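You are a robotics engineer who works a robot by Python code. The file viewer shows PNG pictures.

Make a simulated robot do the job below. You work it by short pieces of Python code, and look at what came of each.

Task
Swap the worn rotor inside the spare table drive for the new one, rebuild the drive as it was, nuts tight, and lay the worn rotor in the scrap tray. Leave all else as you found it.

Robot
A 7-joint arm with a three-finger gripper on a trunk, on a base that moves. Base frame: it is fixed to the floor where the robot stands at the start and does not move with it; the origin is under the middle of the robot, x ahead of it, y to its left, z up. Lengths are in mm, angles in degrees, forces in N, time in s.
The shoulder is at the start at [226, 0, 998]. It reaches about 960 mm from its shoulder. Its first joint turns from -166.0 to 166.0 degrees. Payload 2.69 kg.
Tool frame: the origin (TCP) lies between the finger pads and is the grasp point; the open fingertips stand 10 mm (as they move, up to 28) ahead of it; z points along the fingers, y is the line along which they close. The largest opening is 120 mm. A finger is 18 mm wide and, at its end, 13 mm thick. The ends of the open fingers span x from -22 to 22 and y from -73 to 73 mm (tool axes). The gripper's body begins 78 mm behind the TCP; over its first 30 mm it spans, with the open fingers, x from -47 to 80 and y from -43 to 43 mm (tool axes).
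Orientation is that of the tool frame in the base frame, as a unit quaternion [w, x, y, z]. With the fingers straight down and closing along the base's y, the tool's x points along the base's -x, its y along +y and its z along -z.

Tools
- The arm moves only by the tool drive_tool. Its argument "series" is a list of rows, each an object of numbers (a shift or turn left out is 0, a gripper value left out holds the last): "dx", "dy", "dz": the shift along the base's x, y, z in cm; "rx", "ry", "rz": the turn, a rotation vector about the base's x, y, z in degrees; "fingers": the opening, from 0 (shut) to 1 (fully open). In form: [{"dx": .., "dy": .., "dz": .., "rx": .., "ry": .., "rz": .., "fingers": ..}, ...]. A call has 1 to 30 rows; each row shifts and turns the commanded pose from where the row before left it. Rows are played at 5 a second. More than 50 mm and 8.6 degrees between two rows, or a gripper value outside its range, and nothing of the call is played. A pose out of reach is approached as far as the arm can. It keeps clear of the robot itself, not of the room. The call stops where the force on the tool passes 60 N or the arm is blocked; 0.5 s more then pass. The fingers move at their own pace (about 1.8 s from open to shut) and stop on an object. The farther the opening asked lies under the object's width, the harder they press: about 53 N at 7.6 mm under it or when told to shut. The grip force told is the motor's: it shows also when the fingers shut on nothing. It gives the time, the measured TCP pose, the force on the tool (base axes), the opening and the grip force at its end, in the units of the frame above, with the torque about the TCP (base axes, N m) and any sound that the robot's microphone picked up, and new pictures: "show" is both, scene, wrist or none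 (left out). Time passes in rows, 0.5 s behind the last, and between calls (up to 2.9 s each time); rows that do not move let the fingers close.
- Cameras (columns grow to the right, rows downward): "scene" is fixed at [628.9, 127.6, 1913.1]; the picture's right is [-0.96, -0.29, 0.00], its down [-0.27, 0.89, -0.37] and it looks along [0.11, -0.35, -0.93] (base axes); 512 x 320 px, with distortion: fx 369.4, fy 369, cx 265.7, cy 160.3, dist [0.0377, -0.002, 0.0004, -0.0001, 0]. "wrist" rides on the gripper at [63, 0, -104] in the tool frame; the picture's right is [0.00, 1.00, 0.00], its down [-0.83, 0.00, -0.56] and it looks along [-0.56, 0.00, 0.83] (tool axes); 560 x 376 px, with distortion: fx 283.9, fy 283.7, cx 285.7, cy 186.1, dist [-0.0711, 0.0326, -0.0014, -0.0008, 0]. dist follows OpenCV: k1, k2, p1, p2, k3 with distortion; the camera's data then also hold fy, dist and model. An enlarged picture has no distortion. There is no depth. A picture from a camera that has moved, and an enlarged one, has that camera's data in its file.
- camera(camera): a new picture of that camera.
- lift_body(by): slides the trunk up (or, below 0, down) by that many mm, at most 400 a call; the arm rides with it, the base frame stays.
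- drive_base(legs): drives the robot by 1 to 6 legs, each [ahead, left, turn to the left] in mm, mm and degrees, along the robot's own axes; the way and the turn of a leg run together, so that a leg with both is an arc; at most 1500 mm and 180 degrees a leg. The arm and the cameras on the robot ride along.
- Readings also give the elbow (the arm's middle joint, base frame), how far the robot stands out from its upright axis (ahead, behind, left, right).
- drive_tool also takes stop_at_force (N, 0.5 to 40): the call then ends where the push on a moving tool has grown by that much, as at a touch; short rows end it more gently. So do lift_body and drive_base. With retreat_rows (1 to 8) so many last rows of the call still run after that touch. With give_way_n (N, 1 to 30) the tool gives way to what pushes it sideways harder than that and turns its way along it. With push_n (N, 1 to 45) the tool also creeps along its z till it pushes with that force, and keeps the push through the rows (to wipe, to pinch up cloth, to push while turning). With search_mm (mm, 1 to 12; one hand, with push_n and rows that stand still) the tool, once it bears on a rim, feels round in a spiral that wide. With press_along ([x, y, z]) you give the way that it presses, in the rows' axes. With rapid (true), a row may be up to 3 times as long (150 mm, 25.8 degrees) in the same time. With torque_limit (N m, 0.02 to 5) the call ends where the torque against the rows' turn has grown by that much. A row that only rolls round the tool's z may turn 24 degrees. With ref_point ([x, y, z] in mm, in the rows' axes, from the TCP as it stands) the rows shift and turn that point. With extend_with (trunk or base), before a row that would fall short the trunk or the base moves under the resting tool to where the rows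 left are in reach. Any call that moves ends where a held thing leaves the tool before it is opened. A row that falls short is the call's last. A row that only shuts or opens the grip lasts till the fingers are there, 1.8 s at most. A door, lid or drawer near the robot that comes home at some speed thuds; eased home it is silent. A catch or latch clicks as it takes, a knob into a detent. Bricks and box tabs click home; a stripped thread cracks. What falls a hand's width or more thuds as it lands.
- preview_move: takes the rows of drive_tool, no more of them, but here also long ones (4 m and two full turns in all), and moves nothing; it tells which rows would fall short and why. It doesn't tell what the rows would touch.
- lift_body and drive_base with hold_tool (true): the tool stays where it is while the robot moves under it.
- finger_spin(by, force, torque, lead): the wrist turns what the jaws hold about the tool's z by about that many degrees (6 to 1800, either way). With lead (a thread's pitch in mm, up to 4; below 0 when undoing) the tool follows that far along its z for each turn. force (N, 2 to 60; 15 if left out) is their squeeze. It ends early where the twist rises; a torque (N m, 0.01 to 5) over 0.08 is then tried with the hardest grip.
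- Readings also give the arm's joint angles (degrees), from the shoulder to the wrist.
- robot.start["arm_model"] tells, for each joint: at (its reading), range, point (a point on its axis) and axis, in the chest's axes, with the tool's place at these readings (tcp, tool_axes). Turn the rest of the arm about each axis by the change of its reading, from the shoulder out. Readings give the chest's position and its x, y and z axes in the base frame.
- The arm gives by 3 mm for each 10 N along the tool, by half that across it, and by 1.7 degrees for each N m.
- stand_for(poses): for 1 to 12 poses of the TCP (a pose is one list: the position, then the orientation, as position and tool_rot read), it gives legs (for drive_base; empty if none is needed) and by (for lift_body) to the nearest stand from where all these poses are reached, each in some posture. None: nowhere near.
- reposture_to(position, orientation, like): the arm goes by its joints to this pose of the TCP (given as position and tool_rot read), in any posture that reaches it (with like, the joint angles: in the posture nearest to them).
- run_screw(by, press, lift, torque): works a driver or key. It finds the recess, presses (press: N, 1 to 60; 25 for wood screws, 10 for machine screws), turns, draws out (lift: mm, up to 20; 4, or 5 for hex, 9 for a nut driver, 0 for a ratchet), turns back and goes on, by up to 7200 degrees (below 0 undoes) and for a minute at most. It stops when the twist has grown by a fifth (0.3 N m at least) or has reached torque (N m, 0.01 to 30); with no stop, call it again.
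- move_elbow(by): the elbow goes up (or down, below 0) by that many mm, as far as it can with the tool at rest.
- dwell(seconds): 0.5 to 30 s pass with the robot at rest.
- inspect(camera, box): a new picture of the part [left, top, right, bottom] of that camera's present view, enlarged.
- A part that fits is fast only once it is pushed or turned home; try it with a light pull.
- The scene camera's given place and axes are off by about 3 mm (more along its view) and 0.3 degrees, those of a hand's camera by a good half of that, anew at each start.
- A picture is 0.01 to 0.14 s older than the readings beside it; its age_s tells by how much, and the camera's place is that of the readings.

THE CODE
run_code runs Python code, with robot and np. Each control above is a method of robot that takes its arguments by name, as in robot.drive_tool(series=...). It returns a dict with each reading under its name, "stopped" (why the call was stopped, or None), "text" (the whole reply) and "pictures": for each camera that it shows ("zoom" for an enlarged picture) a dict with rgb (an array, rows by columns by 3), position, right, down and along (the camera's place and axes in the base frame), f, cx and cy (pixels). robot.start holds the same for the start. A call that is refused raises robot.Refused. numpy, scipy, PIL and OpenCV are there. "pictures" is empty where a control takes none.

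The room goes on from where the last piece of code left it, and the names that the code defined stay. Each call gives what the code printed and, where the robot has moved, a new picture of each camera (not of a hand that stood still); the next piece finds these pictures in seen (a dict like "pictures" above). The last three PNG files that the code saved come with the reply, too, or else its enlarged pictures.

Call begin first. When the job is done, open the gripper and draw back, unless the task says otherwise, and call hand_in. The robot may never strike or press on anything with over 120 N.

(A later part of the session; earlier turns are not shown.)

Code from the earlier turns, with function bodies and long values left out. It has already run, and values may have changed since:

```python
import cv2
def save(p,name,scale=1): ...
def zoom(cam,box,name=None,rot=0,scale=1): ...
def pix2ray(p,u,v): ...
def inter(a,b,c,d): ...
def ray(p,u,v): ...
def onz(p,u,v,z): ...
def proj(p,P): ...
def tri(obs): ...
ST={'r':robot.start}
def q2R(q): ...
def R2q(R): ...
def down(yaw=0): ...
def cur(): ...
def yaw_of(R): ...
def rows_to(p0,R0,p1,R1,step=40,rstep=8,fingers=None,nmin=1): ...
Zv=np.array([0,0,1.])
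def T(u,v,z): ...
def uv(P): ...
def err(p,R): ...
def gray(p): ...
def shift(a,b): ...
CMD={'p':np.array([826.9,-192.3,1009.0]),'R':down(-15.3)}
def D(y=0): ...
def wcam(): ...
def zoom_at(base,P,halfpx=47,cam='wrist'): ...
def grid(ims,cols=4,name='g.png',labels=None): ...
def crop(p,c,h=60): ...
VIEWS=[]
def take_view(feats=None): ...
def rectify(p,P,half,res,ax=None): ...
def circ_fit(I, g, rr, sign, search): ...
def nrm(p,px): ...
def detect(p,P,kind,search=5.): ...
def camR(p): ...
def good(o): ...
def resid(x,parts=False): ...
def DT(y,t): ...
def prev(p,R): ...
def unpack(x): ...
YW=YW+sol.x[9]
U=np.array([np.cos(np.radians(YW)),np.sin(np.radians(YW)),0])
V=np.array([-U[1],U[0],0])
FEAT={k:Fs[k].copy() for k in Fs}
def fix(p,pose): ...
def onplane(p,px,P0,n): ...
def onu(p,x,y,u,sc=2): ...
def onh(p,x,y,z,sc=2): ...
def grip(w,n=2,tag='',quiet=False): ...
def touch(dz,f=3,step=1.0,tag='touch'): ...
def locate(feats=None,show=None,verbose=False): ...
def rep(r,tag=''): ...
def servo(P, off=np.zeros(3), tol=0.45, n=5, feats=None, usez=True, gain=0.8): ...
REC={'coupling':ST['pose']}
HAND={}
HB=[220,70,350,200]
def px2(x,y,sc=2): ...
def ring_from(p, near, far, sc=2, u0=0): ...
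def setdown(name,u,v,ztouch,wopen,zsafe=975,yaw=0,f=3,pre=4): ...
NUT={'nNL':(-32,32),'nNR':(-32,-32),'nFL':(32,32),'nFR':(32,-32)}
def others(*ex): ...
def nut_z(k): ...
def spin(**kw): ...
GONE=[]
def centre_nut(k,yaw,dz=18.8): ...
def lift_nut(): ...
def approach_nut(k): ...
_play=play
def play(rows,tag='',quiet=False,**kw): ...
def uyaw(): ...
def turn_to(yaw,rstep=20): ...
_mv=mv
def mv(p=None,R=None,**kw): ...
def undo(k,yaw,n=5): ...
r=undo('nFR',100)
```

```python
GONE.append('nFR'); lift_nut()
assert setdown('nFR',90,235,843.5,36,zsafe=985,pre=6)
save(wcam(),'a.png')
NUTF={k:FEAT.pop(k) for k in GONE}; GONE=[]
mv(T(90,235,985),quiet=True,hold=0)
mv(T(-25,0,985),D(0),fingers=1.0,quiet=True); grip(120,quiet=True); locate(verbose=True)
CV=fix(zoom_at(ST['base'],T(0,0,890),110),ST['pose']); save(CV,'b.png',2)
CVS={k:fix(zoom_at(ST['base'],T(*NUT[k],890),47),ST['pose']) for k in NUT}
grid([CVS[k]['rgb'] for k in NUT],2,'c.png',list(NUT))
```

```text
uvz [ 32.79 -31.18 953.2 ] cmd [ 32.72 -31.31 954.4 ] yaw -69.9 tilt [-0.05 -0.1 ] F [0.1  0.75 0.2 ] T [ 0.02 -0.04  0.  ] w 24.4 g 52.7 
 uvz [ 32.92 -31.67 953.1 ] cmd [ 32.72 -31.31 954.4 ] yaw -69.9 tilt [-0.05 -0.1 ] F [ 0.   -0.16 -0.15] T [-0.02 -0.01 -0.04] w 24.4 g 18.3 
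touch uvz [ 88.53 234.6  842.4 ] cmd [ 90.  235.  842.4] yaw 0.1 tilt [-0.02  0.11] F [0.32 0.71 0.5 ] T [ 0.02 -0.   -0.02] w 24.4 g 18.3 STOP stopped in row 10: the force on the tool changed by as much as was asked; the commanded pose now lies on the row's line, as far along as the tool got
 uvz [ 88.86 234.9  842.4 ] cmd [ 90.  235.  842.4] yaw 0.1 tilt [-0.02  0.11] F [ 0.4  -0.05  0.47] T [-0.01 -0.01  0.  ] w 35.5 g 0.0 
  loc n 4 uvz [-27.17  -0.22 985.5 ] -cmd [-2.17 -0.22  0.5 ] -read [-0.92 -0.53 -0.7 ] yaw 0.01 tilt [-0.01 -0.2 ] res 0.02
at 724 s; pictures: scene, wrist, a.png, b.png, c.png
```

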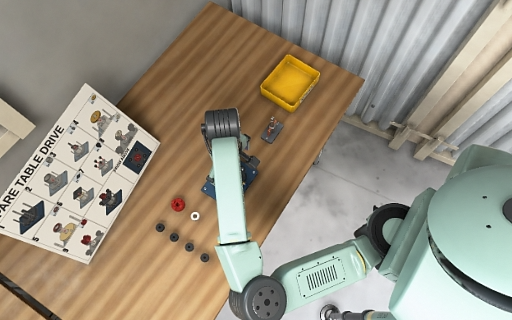

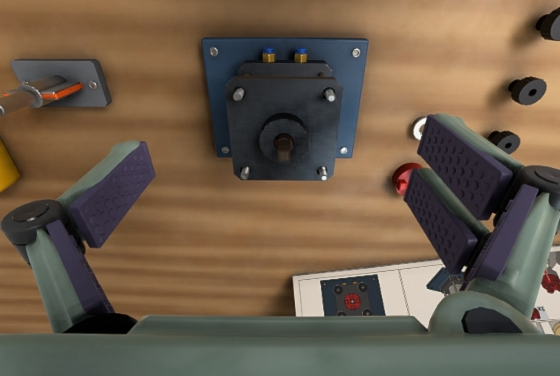

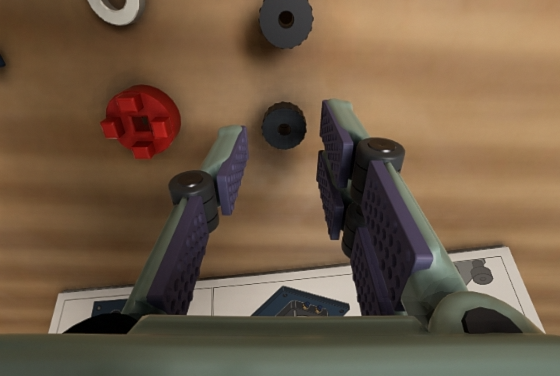

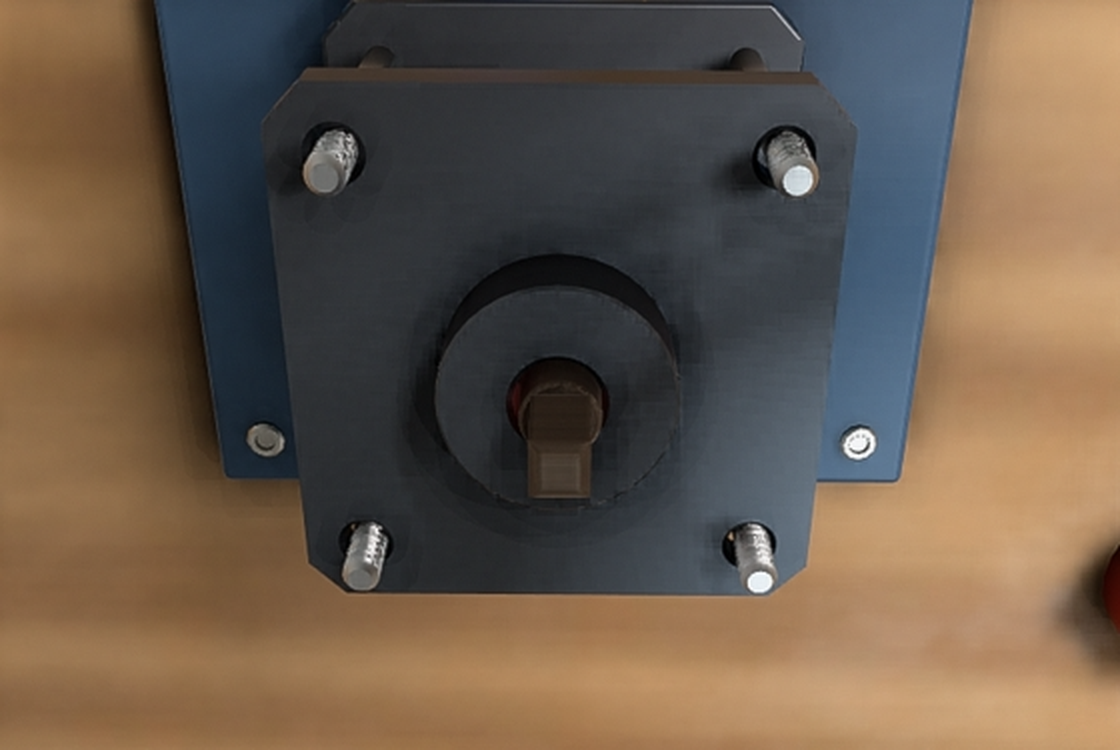

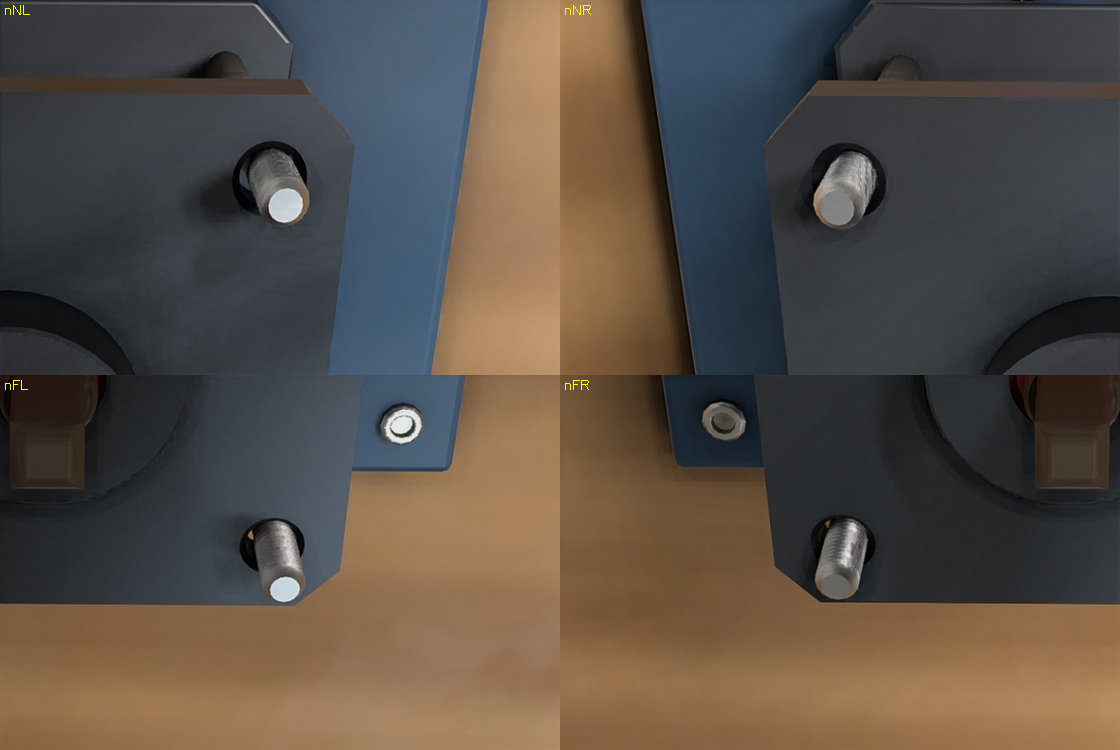

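```python
def axis_hit(p,px,u,v):
    d=ray(p,*px); c=p['position']; a=T(u,v,0); t=((a-c)[:2]@d[:2])/(d[:2]@d[:2]); return uv(c+t*d)
print(axis_hit(CVS['nNL'],(286,205),-32,32),axis_hit(CVS['nNR'],(836-560,208),-32,-32),axis_hit(CVS['nFL'],(285,589-375),32,32),axis_hit(CVS['nFR'],(836-560,586-375),32,-32))
print('holes',axis_hit(CVS['nNL'],(270,179),-32,32),axis_hit(CVS['nFL'],(272,545-375),32,32))
for xy in [(303,83),(816,86),(260,129),(858,133),(309,564),(807,567),(341,593),(773,595)]: print(onh(CV,*xy,884))
mv(T(0,0,965),D(0),fingers=46/120,quiet=True); grip(46,quiet=True)
mv(T(0,0,935),step=8,quiet=True,stop_at_force=4)
servo(T(0,0,935),tol=0.6,n=3)
r=mv(CMD['p']-Zv*(ST['pose'][0][2]-915),step=2.5,stop_at_force=3,hold=2)
assert not r['stopped']
grip(40,quiet=True); grip(30.5,n=3)
locate(verbose=True); REC['cover']=ST['pose']
HAND['cover0']=wcam()
for dz in (3,5,8):
    r=mv(CMD['p']+Zv*dz,step=1.5,stop_at_force=12,hold=2)
    if r['stopped']: break
locate(verbose=True)
save(zoom('wrist',[160,20,410,230]),'a.png',2)
```

```text
[-32.08  32.15 896.45] [-32.02 -32.03 896.37] [ 31.96  32.14 896.4 ] [ 32.03 -31.88 896.19]
holes [-31.86  31.74 885.  ] [ 32.09  31.63 884.55]
[-41.45 -35.74 884.  ]
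[-41.46  35.27 884.  ]
[-35.2  -42.41 884.  ]
[-35.14  41.84 884.  ]
[ 36.53 -42.44 884.  ]
[ 36.58  41.76 884.  ]
[ 42.31 -37.52 884.  ]
[ 42.24  36.5  884.  ]
  servo n 2 err [ 2.21  0.26 -0.44] yaw -0.05 tilt [-0.03  0.24]
  servo n 2 err [-0.12  0.03 -0.48] yaw -0.05 tilt [-0.05  0.21]
 uvz [  0.74  -1.97 915.2 ] cmd [  1.77   0.21 914.17] yaw 0.1 tilt [-0.03  0.23] F [ 0.29  0.07 -0.13] T [0.02 0.01 0.04] w 45.7 g 0.0 
 uvz [  0.73  -1.56 915.2 ] cmd [  1.77   0.21 914.17] yaw -0.0 tilt [0.1  0.13] F [0.03 0.64 0.1 ] T [0. 0. 0.] w 35.0 g 30.6 
  loc n 2 uvz [  0.2   -1.5  914.77] -cmd [-1.57 -1.71  0.61] -read [-0.53  0.06 -0.43] yaw -0.05 tilt [0.09 0.13] res 0.01
 uvz [  0.96  -0.15 918.2 ] cmd [  1.77   0.21 917.17] yaw -0.0 tilt [0.08 0.24] F [-1.39  0.95 -2.17] T [ 0.02  0.05 -0.02] w 35.0 g 30.3 
 uvz [  0.4   -1.13 922.3 ] cmd [  1.77   0.21 922.17] yaw -0.0 tilt [0.1  0.13] F [-0.25  0.04 -1.91] T [-0.    0.01  0.01] w 35.0 g 30.7 
 uvz [  1.31  -0.67 930.1 ] cmd [  1.77   0.21 930.17] yaw -0.0 tilt [0.1  0.13] F [ 0.01  0.24 -1.72] T [-0.    0.05  0.02] w 35.0 g 29.4 
  loc n 2 uvz [  0.76  -0.79 930.66] -cmd [-1.01 -0.99  0.49] -read [-0.55 -0.11  0.56] yaw -0.05 tilt [0.07 0.13] res 0.01
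at 737 s; pictures: scene, wrist, a.png
```

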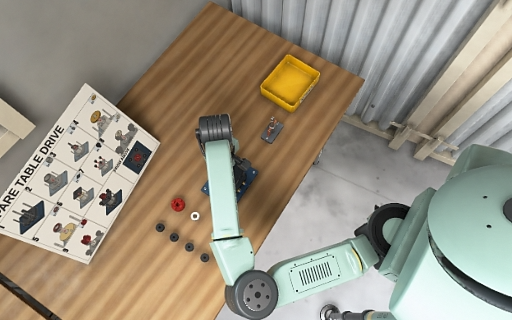

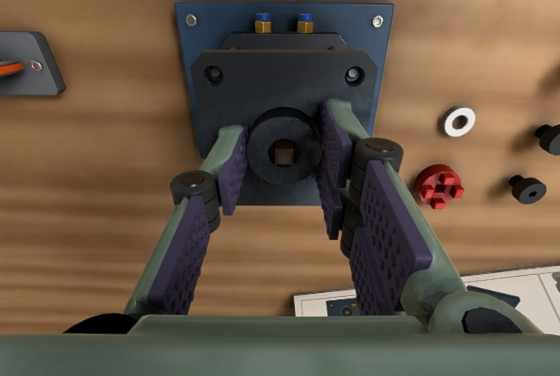

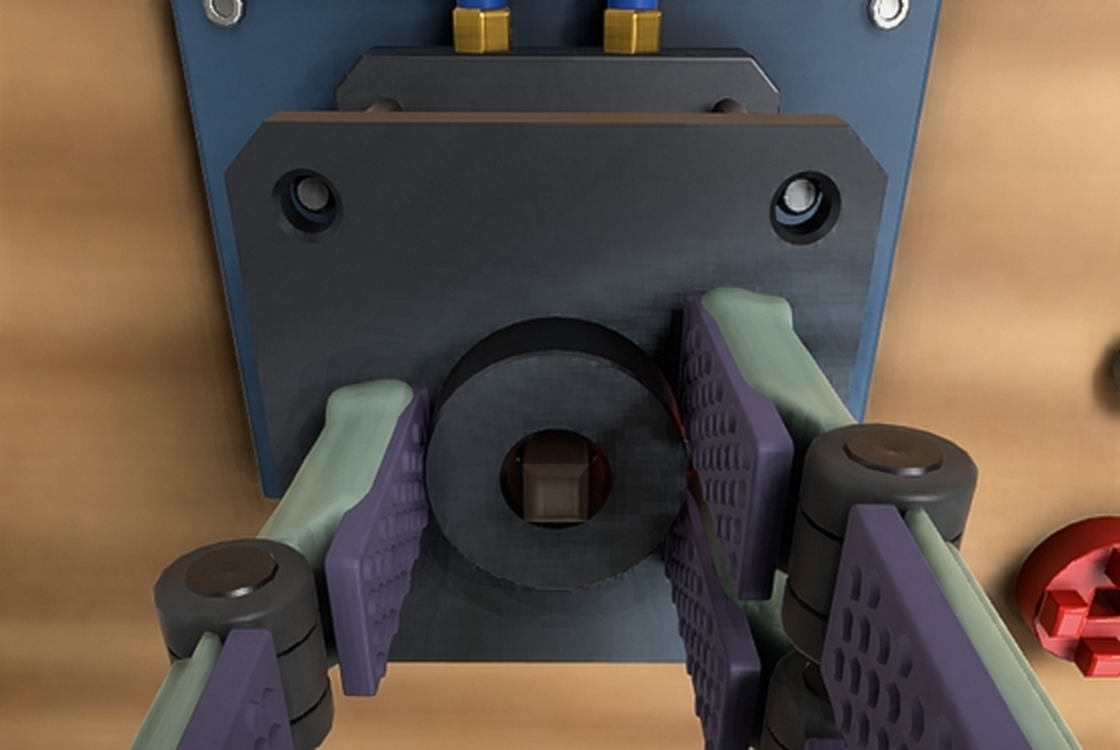

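```python
r=mv(CMD['p']+Zv*40,step=3,stop_at_force=10)
assert not r['stopped']
mv(CMD['p']+Zv*15,quiet=True)
HAND['cover']=wcam()
mv(T(-20,-110,985),step=20)
```

```text
uvz [  1.21   0.44 971.8 ] cmd [  1.77   0.21 970.17] yaw -0.0 tilt [0.1  0.13] F [ 0.16  0.56 -0.9 ] T [-0.02 -0.03 -0.02] w 35.0 g 30.6 
 uvz [ -21.49 -110.64  985.8 ] cmd [ -20. -110.  985.] yaw -0.0 tilt [0.1  0.13] F [-0.09 -0.44 -1.5 ] T [ 0.01  0.01 -0.03] w 35.0 g 30.8
at 743 s; pictures: scene, wrist
```

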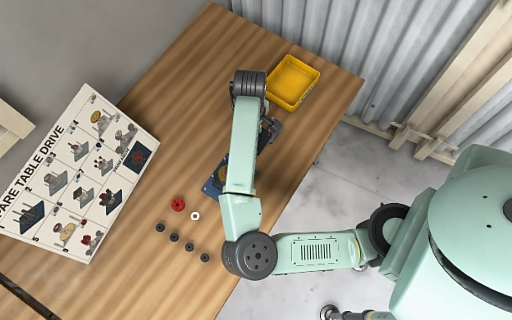

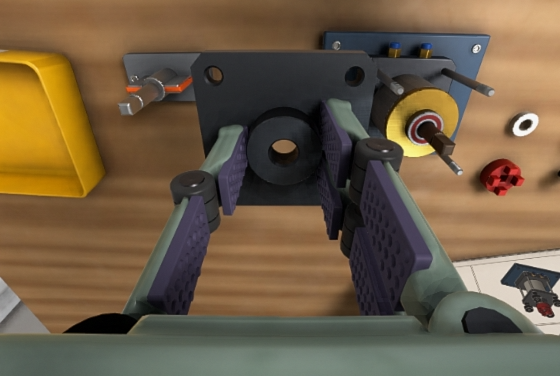

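```python
b=fix(VIEWS[7]['base'],VIEWS[7]['true']); print('edge',uv(onz(b,200,218,800)),uv(onz(b,380,218,800)))
b=fix(wcam(),cur()); print('stand',uv(onz(b,124,54,812)),uv(onz(b,131,98,812)),'tray',uv(onz(b,62,53,850)),uv(onz(b,86,196,850)))
assert setdown('cover',-100,-135,838.8,48,zsafe=985,pre=10)
save(wcam(),'a.png')
mv(T(-100,-135,985),quiet=True,hold=0)
mv(T(-40,0,975),D(0),fingers=1.0,quiet=True); grip(120,quiet=True); locate(verbose=True)
BV=fix(zoom_at(ST['base'],T(0,0,885),75),ST['pose']); save(BV,'b.png',2)
```

```text
edge [-187.8   109.89  800.  ] [-185.57 -134.37  800.  ]
stand [ -41.85 -255.94  812.  ] [  -1.52 -261.1   812.  ] tray [ -48.67 -285.16  850.  ] [  90.73 -320.54  850.  ]
touch uvz [-101.65 -134.79  838.7 ] cmd [-100.  -135.   838.7] yaw -0.0 tilt [0.1  0.13] F [-0.12  0.07 -1.  ] T [-0.03 -0.02 -0.01] w 35.0 g 30.5 STOP stopped in row 20: the force on the tool changed by as much as was asked; the commanded pose now lies on the row's line, as far along as the tool got
 uvz [-101.63 -133.02  837.2 ] cmd [-100.  -135.   838.7] yaw -0.0 tilt [0.11 0.02] F [-0.08 -0.06  0.02] T [ 0.04 -0.03  0.03] w 47.6 g 0.1 
  loc n 4 uvz [-40.24   0.35 975.57] -cmd [-0.24  0.35  0.57] -read [-0.34  0.18 -0.63] yaw -0.12 tilt [-0.24  0.05] res 0.02
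at 757 s; pictures: scene, wrist, a.png, b.png
```

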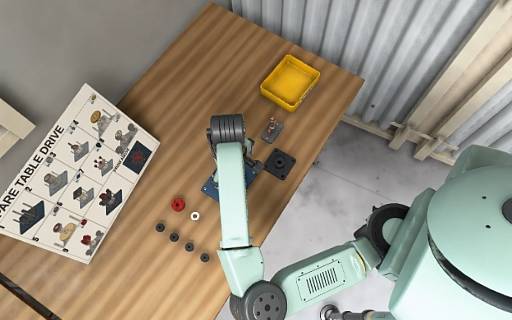

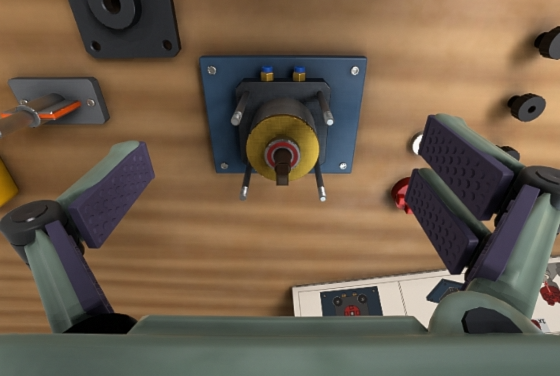

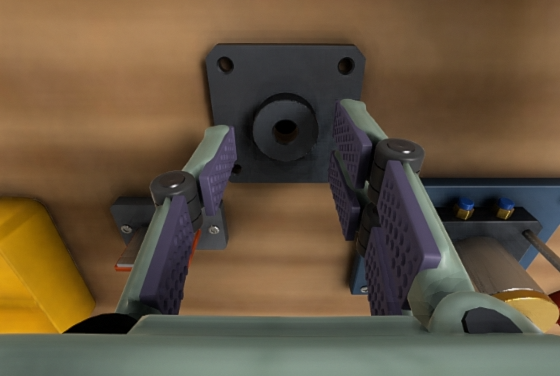

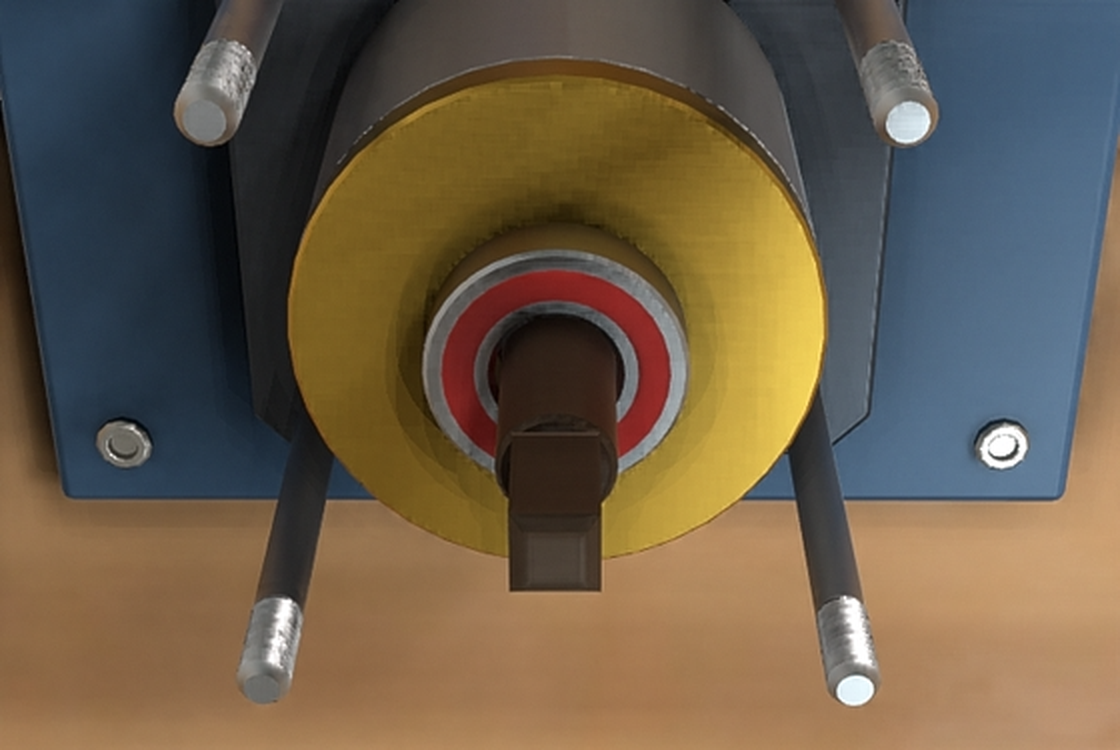

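```python
print('disc top',ring_from(BV,(557,77),(557,559)))
print(onu(BV,557,57,-29),onu(BV,557,75,-29),onh(BV,288,315,876),onh(BV,827,318,876))
print('bearing',onu(BV,557,222,-14),onu(BV,557,251,-14),onh(BV,423,365,884),onh(BV,689,365,884),onh(BV,489,365,884),onh(BV,625,365,884))
print('shaft',onh(BV,496,465,905),onh(BV,617,465,905),ring_from(BV,(555,514),(555,591)))
_detect=detect
def detect(p,P,kind,search=5.):
    if kind in 'sn': return _detect(p,P,kind,search)
    im,g=rectify(p,P,search+4,0.06); f=im.astype(float)
    I=(f[...,2]-f[...,0])/(f.sum(-1)+30)*3+np.log(f.sum(-1)+30)*0.5
    x,s,e=circ_fit(I,g,(1.8,2.1),-1,search)
    Pc=P+x[0]*U+x[1]*V; px=proj(p,Pc)[0]
    res=g[1]-g[0]; cv2.circle(im,(int((x[1]-g[0])/res*16),int((x[0]-g[0])/res*16)),int(x[2]/res*16),(0,255,0),1,cv2.LINE_AA,4)
    return dict(n=nrm(p,px),r=x[2],score=s,e=e,im=cv2.resize(im,(121,121),interpolation=cv2.INTER_AREA),P=Pc,ok=s>0.6 and e<0.07 and 1.75<x[2]<2.2)
ims=[];lab=[]
for k in NUT:
    P=T(*NUT[k],896.4); o=detect(fix(zoom_at(ST['base'],P),ST['pose']),P,'t',3.); ims.append(o['im']); lab.append('%.2f %.2f %.2f'%(o['r'],o['score'],o['e'])); print(k,uv(o['P']))
    o=detect(CVS[k],P,'t',3.); ims.append(o['im']); lab.append('%.2f %.2f %.2f'%(o['r'],o['score'],o['e'])); print(k,uv(o['P']))
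grid(ims,8,'g.png',lab)
```

```text
disc top [875.4   28.65]
[-29.    -0.25 870.52] [-29.    -0.22 875.83] [ -2.6  -29.02 876.  ] [ -2.35  28.58 876.  ]
bearing [-14.    -0.25 877.59] [-14.    -0.2  884.78] [ -0.78 -14.2  884.  ] [ -0.83  13.5  884.  ] [ -0.79  -7.33 884.  ] [ -0.82   6.83 884.  ]
shaft [ -0.92  -5.95 905.  ] [ -0.94   5.63 905.  ] [919.25   4.12]
nNL [-31.97  31.87 896.4 ]
nNL [-32.04  32.07 896.4 ]
nNR [-31.98 -32.14 896.4 ]
nNR [-32.02 -31.93 896.4 ]
nFL [ 32.14  31.89 896.4 ]
nFL [ 31.95  32.05 896.4 ]
nFR [ 31.99 -32.15 896.4 ]
nFR [ 32.   -31.99 896.4 ]
at 757 s; pictures: g.png
```

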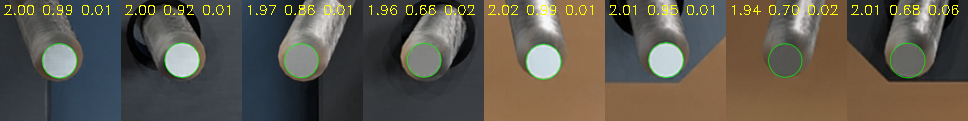

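```python
for k in NUT: FEAT['t'+k[1:]]=T(*NUT[k],896.4)
mv(T(0,0,965),D(0),fingers=38/120,quiet=True); grip(38,quiet=True)
mv(T(0,0,915),step=6,quiet=True,stop_at_force=4)
servo(T(0,0,915),tol=0.6,n=3)
r=mv(CMD['p']-Zv*(ST['pose'][0][2]-905.5),step=2,stop_at_force=3,hold=2)
assert not r['stopped']
locate(verbose=True)
grip(32,quiet=True); grip(24,n=3)
locate(verbose=True); REC['bearing']=ST['pose']
HAND['bearing0']=zoom('wrist',HB,'a.png',scale=2)
for dz in (3,8,15,25):
    r=mv(CMD['p']+Zv*dz,step=2,stop_at_force=8,hold=2)
    if r['stopped']: break
locate(verbose=True)
HAND['bearing']=zoom('wrist',HB,'b.png',scale=2)
```

```text
servo n 4 err [0.94 0.42 1.27] yaw -0.20 tilt [-0.16  0.15]
  servo n 4 err [-0.05 -0.4   0.46] yaw -0.18 tilt [-0.17  0.14]
 uvz [ -0.35  -0.3  907.1 ] cmd [  0.75   0.34 906.97] yaw -0.2 tilt [-0.13  0.1 ] F [-0.03 -0.14  0.1 ] T [0.   0.02 0.  ] w 38.4 g 0.1 
  loc n 4 uvz [ -0.51  -0.11 906.  ] -cmd [-1.26 -0.45 -0.98] -read [-0.16  0.19 -1.1 ] yaw -0.20 tilt [-0.18  0.17] res 0.02
 uvz [ -0.42  -0.43 907.1 ] cmd [  0.75   0.34 906.97] yaw -0.2 tilt [-0.13  0.1 ] F [-0.09 -0.11  0.07] T [ 0.02 -0.04 -0.01] w 27.6 g 15.4 
  loc n 5 uvz [ -0.54  -0.26 905.97] -cmd [-1.3 -0.6 -1. ] -read [-0.12  0.16 -1.13] yaw -0.20 tilt [-0.2   0.18] res 0.01
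 uvz [ -0.32   0.33 908.3 ] cmd [  0.75   0.34 909.97] yaw -0.2 tilt [-0.13  0.1 ] F [-0.1  -0.21 -0.34] T [-0.01 -0.02  0.01] w 27.6 g 15.1 
 uvz [ -1.48   0.42 917.6 ] cmd [  0.75   0.34 917.97] yaw -0.2 tilt [-0.13  0.1 ] F [ 0.34 -0.13 -0.45] T [-0.04 -0.03 -0.03] w 27.6 g 15.0 
 uvz [ -1.03   0.65 931.4 ] cmd [  0.75   0.34 932.97] yaw -0.2 tilt [-0.02  0.11] F [-0.3  -0.03  0.31] T [-0.05 -0.02  0.02] w 27.6 g 15.2 
 uvz [  0.22   0.27 956.6 ] cmd [  0.75   0.34 957.97] yaw -0.2 tilt [-0.13  0.1 ] F [-0.31  0.09 -0.11] T [ 0.01 -0.02  0.  ] w 27.6 g 14.6 
  loc n 5 uvz [ -0.16   0.01 956.78] -cmd [-0.91 -0.33 -1.19] -read [-0.38 -0.26  0.18] yaw -0.21 tilt [-0.17  0.17] res 0.02
at 773 s; pictures: scene, wrist, a.png, b.png
```

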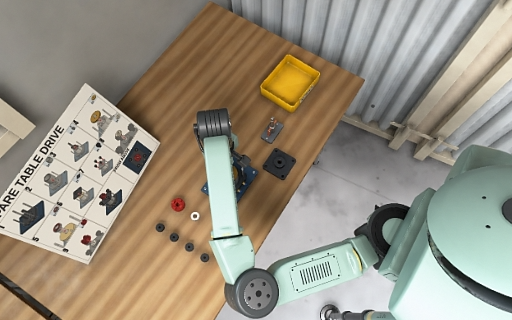

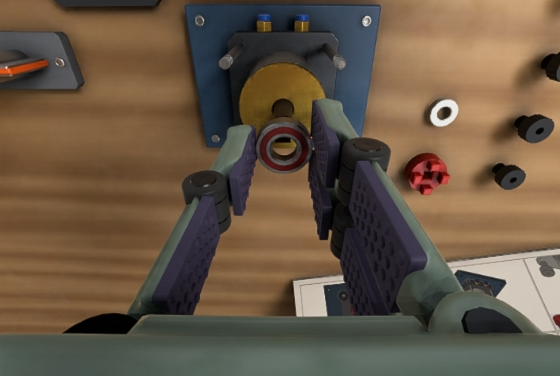

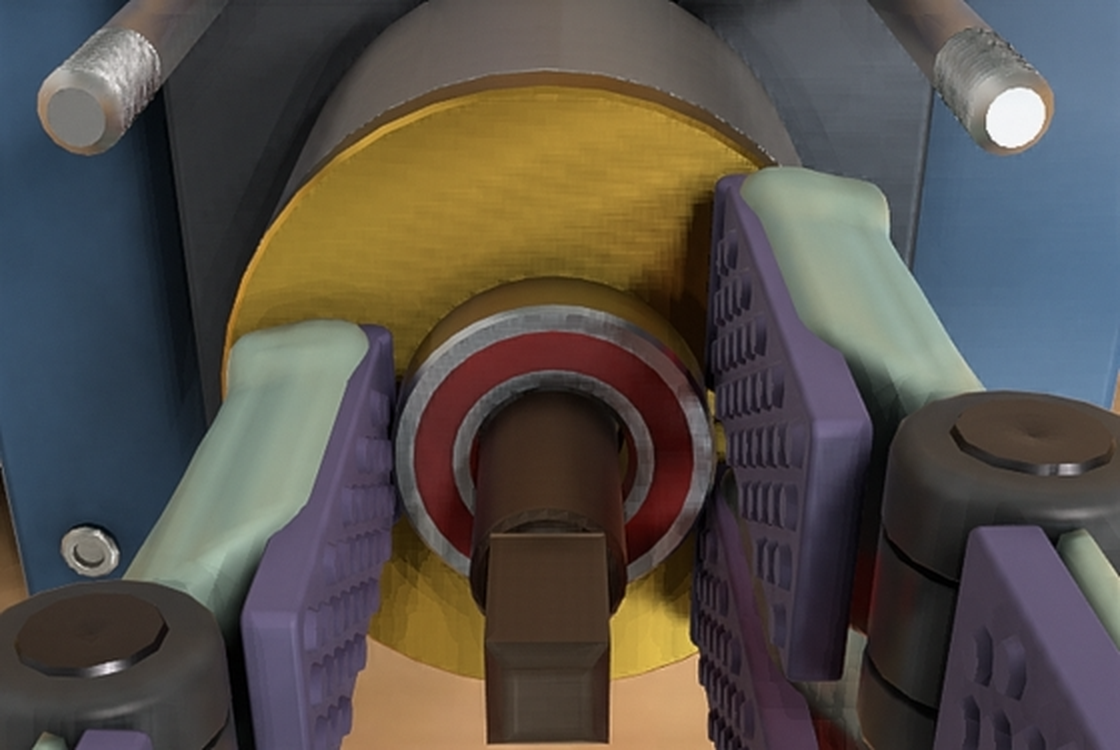

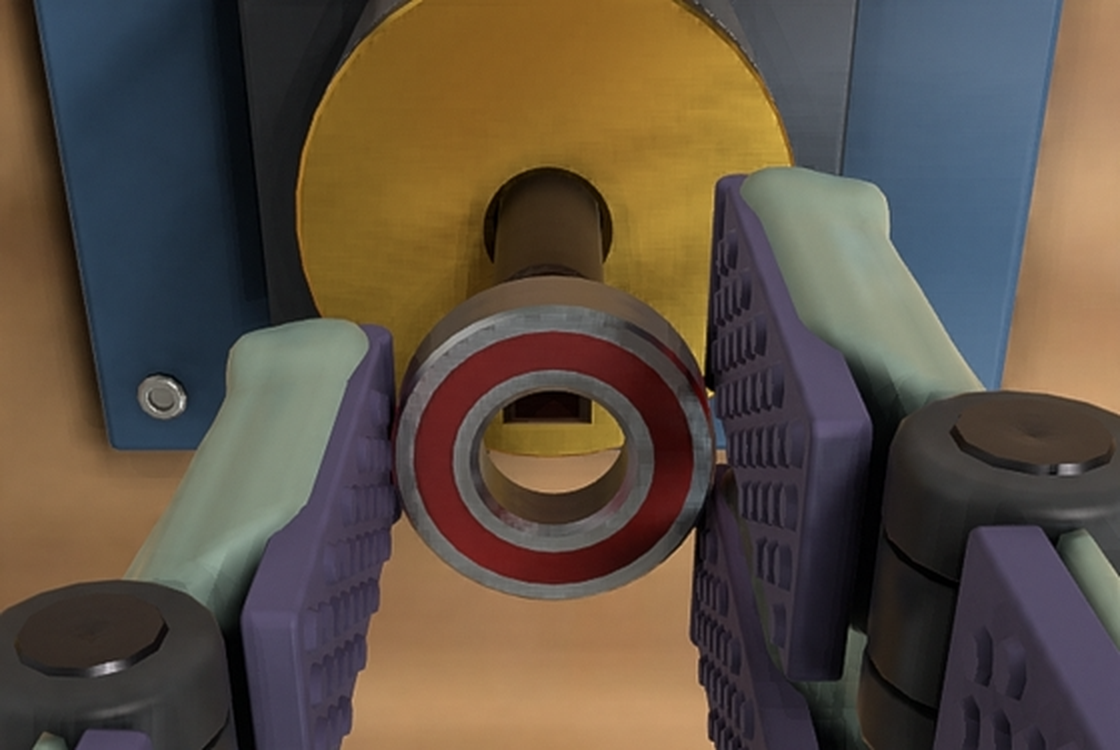

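```python
assert setdown('bearing',-35,150,829.8,38,zsafe=980,pre=4)
save(wcam(),'a.png')
mv(T(-35,150,975),quiet=True,hold=0)
mv(T(0,0,965),D(0),fingers=67/120,quiet=True); grip(67,quiet=True)
mv(T(0,0,908),step=6,quiet=True,stop_at_force=4)
servo(T(0,0,908),tol=0.6,n=3)
r=mv(CMD['p']-Zv*(ST['pose'][0][2]-899.0),step=2,stop_at_force=3,hold=2)
assert not r['stopped']
locate(verbose=True)
save(zoom('wrist',[160,40,410,230]),'b.png',2)
```

```text
touch uvz [-36.54 149.99 828.8 ] cmd [-35.  150.  828.8] yaw -0.2 tilt [-0.26  0.2 ] F [-0.62  0.35  0.3 ] T [ 0.01 -0.02 -0.03] w 27.6 g 14.7 STOP stopped in row 9: the force on the tool changed by as much as was asked; the commanded pose now lies on the row's line, as far along as the tool got
 uvz [-36.54 149.99 828.8 ] cmd [-35.  150.  828.8] yaw -0.2 tilt [-0.26  0.2 ] F [ 0.09 -0.04  0.04] T [-0.03 -0.01 -0.02] w 37.6 g 0.1 
  servo n 6 err [ 1.61 -0.02 -0.24] yaw -0.10 tilt [-0.16  0.1 ]
  servo n 6 err [ 1.2   0.86 -0.09] yaw -0.09 tilt [-0.15  0.08]
  servo n 6 err [0.32 0.27 0.99] yaw -0.09 tilt [-0.16  0.08]
 uvz [  1.14  -0.82 901.7 ] cmd [  2.25   0.68 899.73] yaw -0.0 tilt [-0.13  0.1 ] F [ 0.47  0.07 -0.16] T [ 0.01 -0.01  0.02] w 66.4 g 0.0 
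  loc n 6 uvz [  0.41  -0.08 899.98] -cmd [-1.84 -0.75  0.25] -read [-0.74  0.75 -1.72] yaw -0.09 tilt [-0.14  0.08] res 0.01
at 791 s; pictures: scene, wrist, a.png, b.png
```

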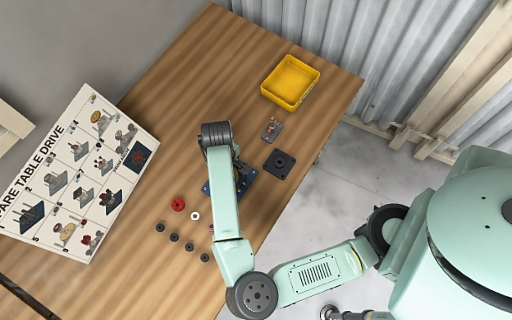

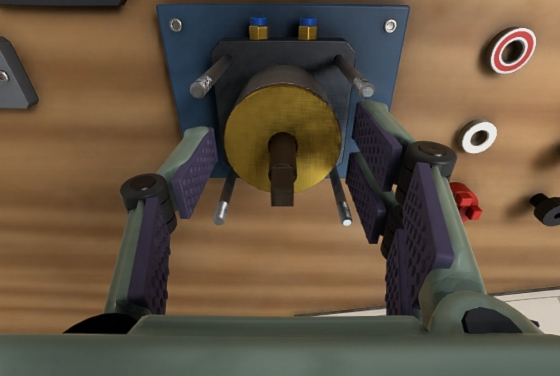

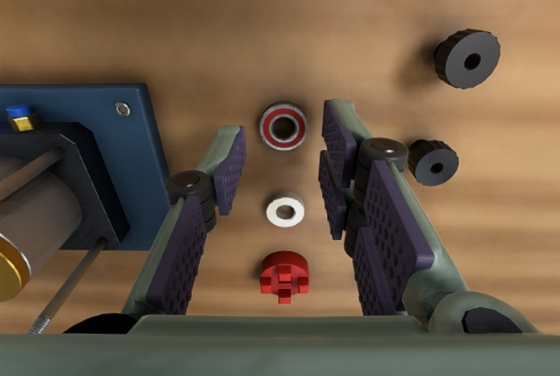

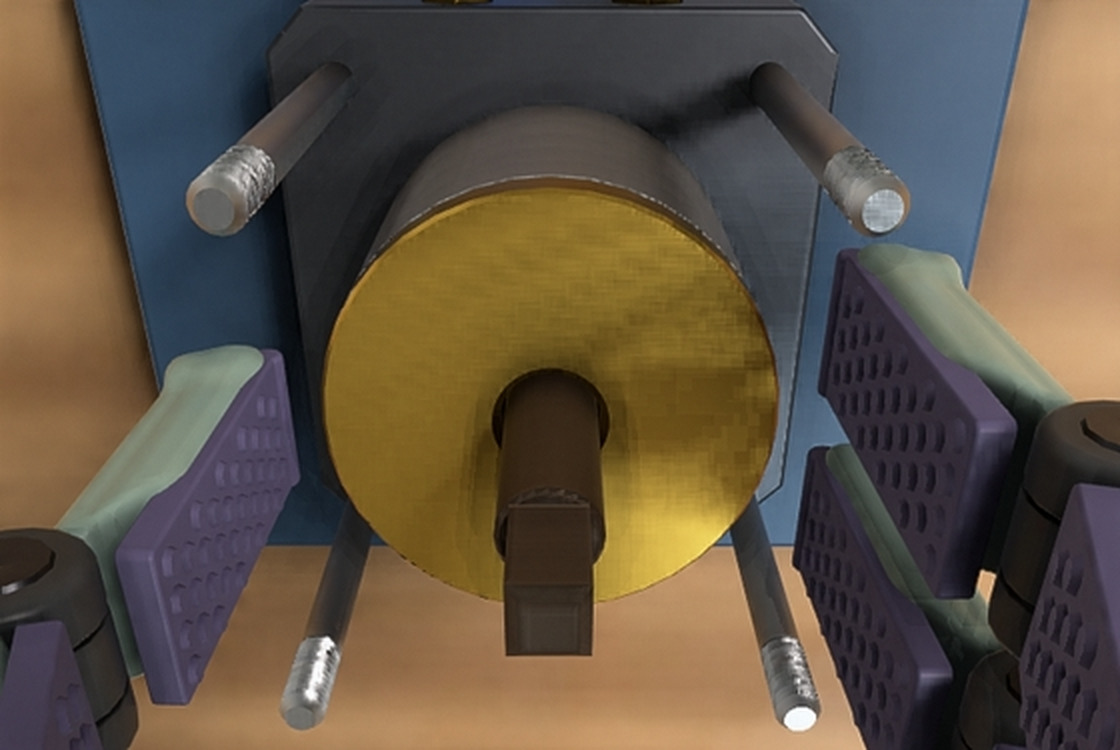

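```python
mv(CMD['p']-0.9*Zv-0.2*U,quiet=True); locate(verbose=True)
grip(61,quiet=True); grip(53.5,n=3)
locate(verbose=True); REC['disc']=ST['pose']
HAND['disc0']=zoom('wrist',[160,40,410,230],'a.png',scale=2)
for dz in (3,6):
    r=mv(CMD['p']+Zv*dz,step=1.5,stop_at_force=8,hold=3)
    if r['stopped']: break
locate(verbose=True)
HAND['disc1']=zoom('wrist',[160,40,410,230],'b.png',scale=2)
```

```text
loc n 6 uvz [  0.38  -0.06 900.06] -cmd [-1.67 -0.74  1.23] -read [-0.74  0.66 -1.74] yaw -0.09 tilt [-0.14  0.08] res 0.02
 uvz [  1.14  -0.82 901.5 ] cmd [  2.05   0.68 898.83] yaw -0.0 tilt [-0.13  0.1 ] F [-0.07  0.01  0.18] T [0.01 0.03 0.02] w 57.0 g 20.5 
  loc n 6 uvz [  0.43  -0.07 899.82] -cmd [-1.61 -0.74  0.99] -read [-0.71  0.76 -1.68] yaw -0.09 tilt [-0.13  0.05] res 0.02
 uvz [  0.67  -0.23 903.1 ] cmd [  2.05   0.68 901.83] yaw -0.0 tilt [-0.13  0.1 ] F [-0.51 -0.11 -1.1 ] T [-0.02  0.01 -0.03] w 57.0 g 19.7 
 uvz [  1.54   0.74 908.  ] cmd [  2.05   0.68 907.83] yaw -0.0 tilt [-0.13  0.1 ] F [-0.59 -0.08 -1.28] T [-0.02  0.04 -0.03] w 57.0 g 20.0 
  loc n 6 uvz [  0.92  -0.19 908.06] -cmd [-1.12 -0.87  0.23] -read [-0.62 -0.93  0.06] yaw -0.08 tilt [-0.15  0.06] res 0.01
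at 797 s; pictures: scene, wrist, a.png, b.png
```

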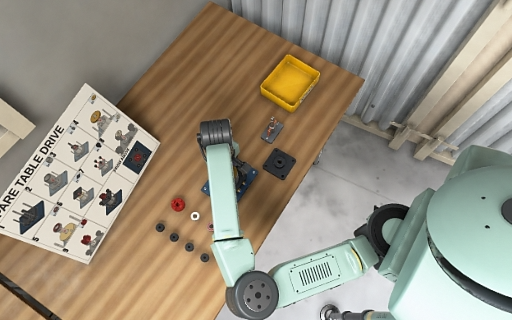

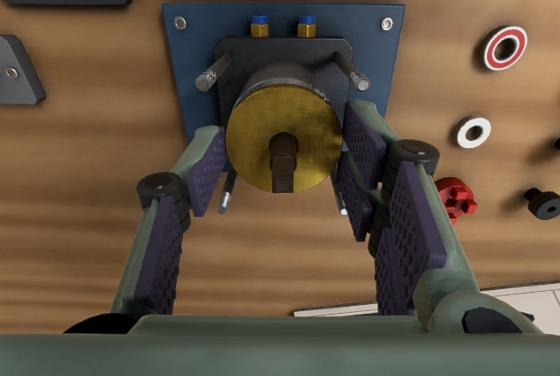

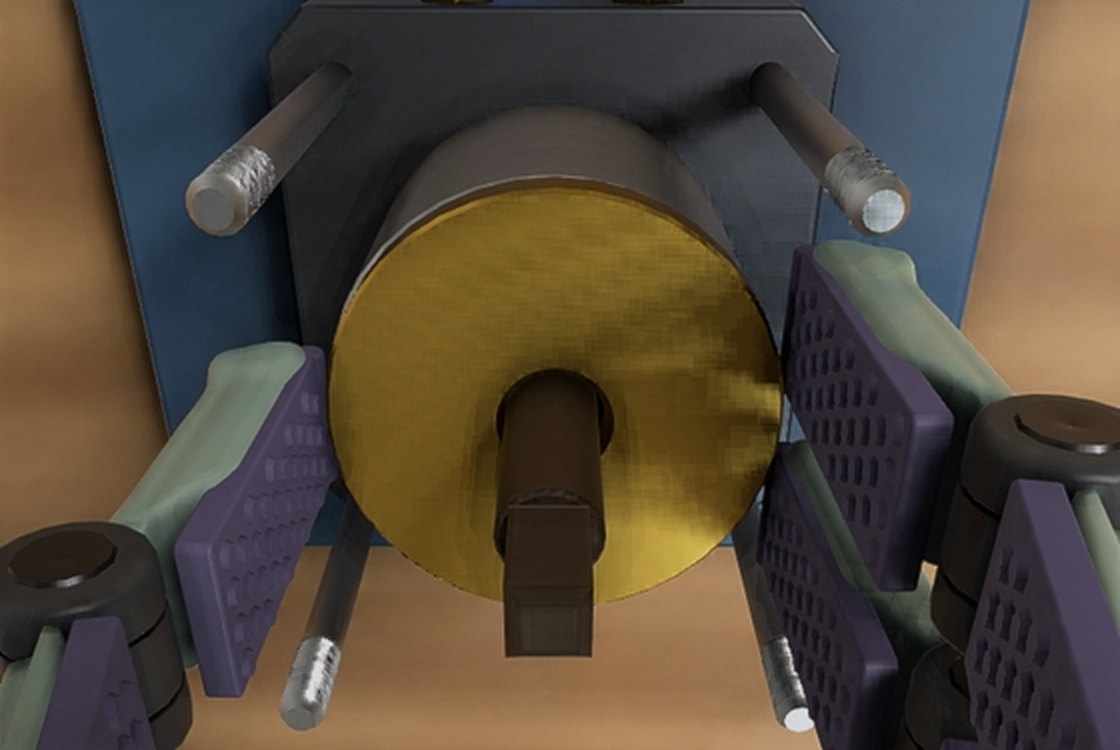

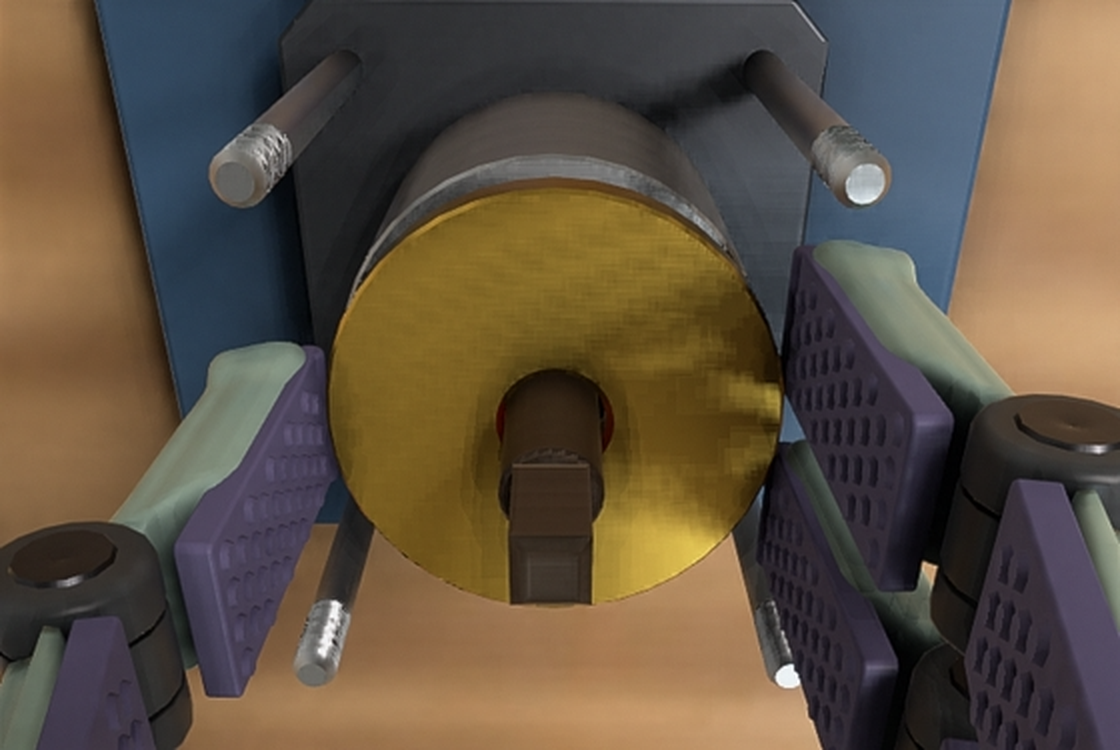

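```python
r=mv(CMD['p']+Zv*48,step=2,stop_at_force=5)
assert not r['stopped']
HAND['disc']=zoom('wrist',[160,40,410,230])
mv(CMD['p']+Zv*15,step=8,quiet=True)
mv(T(-110,150,975),step=15,quiet=True)
assert setdown('disc',-110,150,829.8,67,zsafe=975,pre=4)
save(wcam(),'a.png')
mv(T(-110,150,975),quiet=True,hold=0)
mv(T(40,0,975),D(0),fingers=1.0,quiet=True); grip(120,quiet=True); locate(verbose=True)
RV1=fix(zoom_at(ST['base'],T(0,0,875),70),ST['pose']); save(RV1,'b.png',2)
mv(T(-30,0,975),D(0),quiet=True); locate(verbose=True)
RV2=fix(zoom_at(ST['base'],T(0,0,885),70),ST['pose']); save(RV2,'c.png',2)
```

```text
uvz [  1.11   0.41 955.7 ] cmd [  2.05   0.68 955.83] yaw -0.0 tilt [-0.13  0.1 ] F [-0.4   0.31 -0.7 ] T [-0.04 -0.02  0.01] w 57.0 g 20.4 
touch uvz [-111.87  151.14  829.3 ] cmd [-110.   150.   829.3] yaw -0.0 tilt [-0.24  0.08] F [0.11 0.34 0.  ] T [0.01 0.02 0.03] w 57.0 g 20.3 STOP stopped in row 11: the force on the tool changed by as much as was asked; the commanded pose now lies on the row's line, as far along as the tool got
 uvz [-111.2   149.46  829.4 ] cmd [-110.   150.   829.3] yaw -0.0 tilt [-0.24  0.08] F [-0.19 -0.21  0.11] T [ 0.01  0.   -0.02] w 67.0 g 0.1 
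  loc n 4 uvz [ 38.5   -3.25 973.61] -cmd [-1.5  -3.25 -1.39] -read [-0.17  0.06  0.41] yaw -0.05 tilt [-0.07 -0.04] res 0.02
  loc n 8 uvz [-27.95  -1.07 975.72] -cmd [ 2.05 -1.07  0.72] -read [-0.33  0.45  0.02] yaw -0.04 tilt [0.2  0.03] res 0.02
at 819 s; pictures: scene, wrist, a.png, b.png, c.png
```

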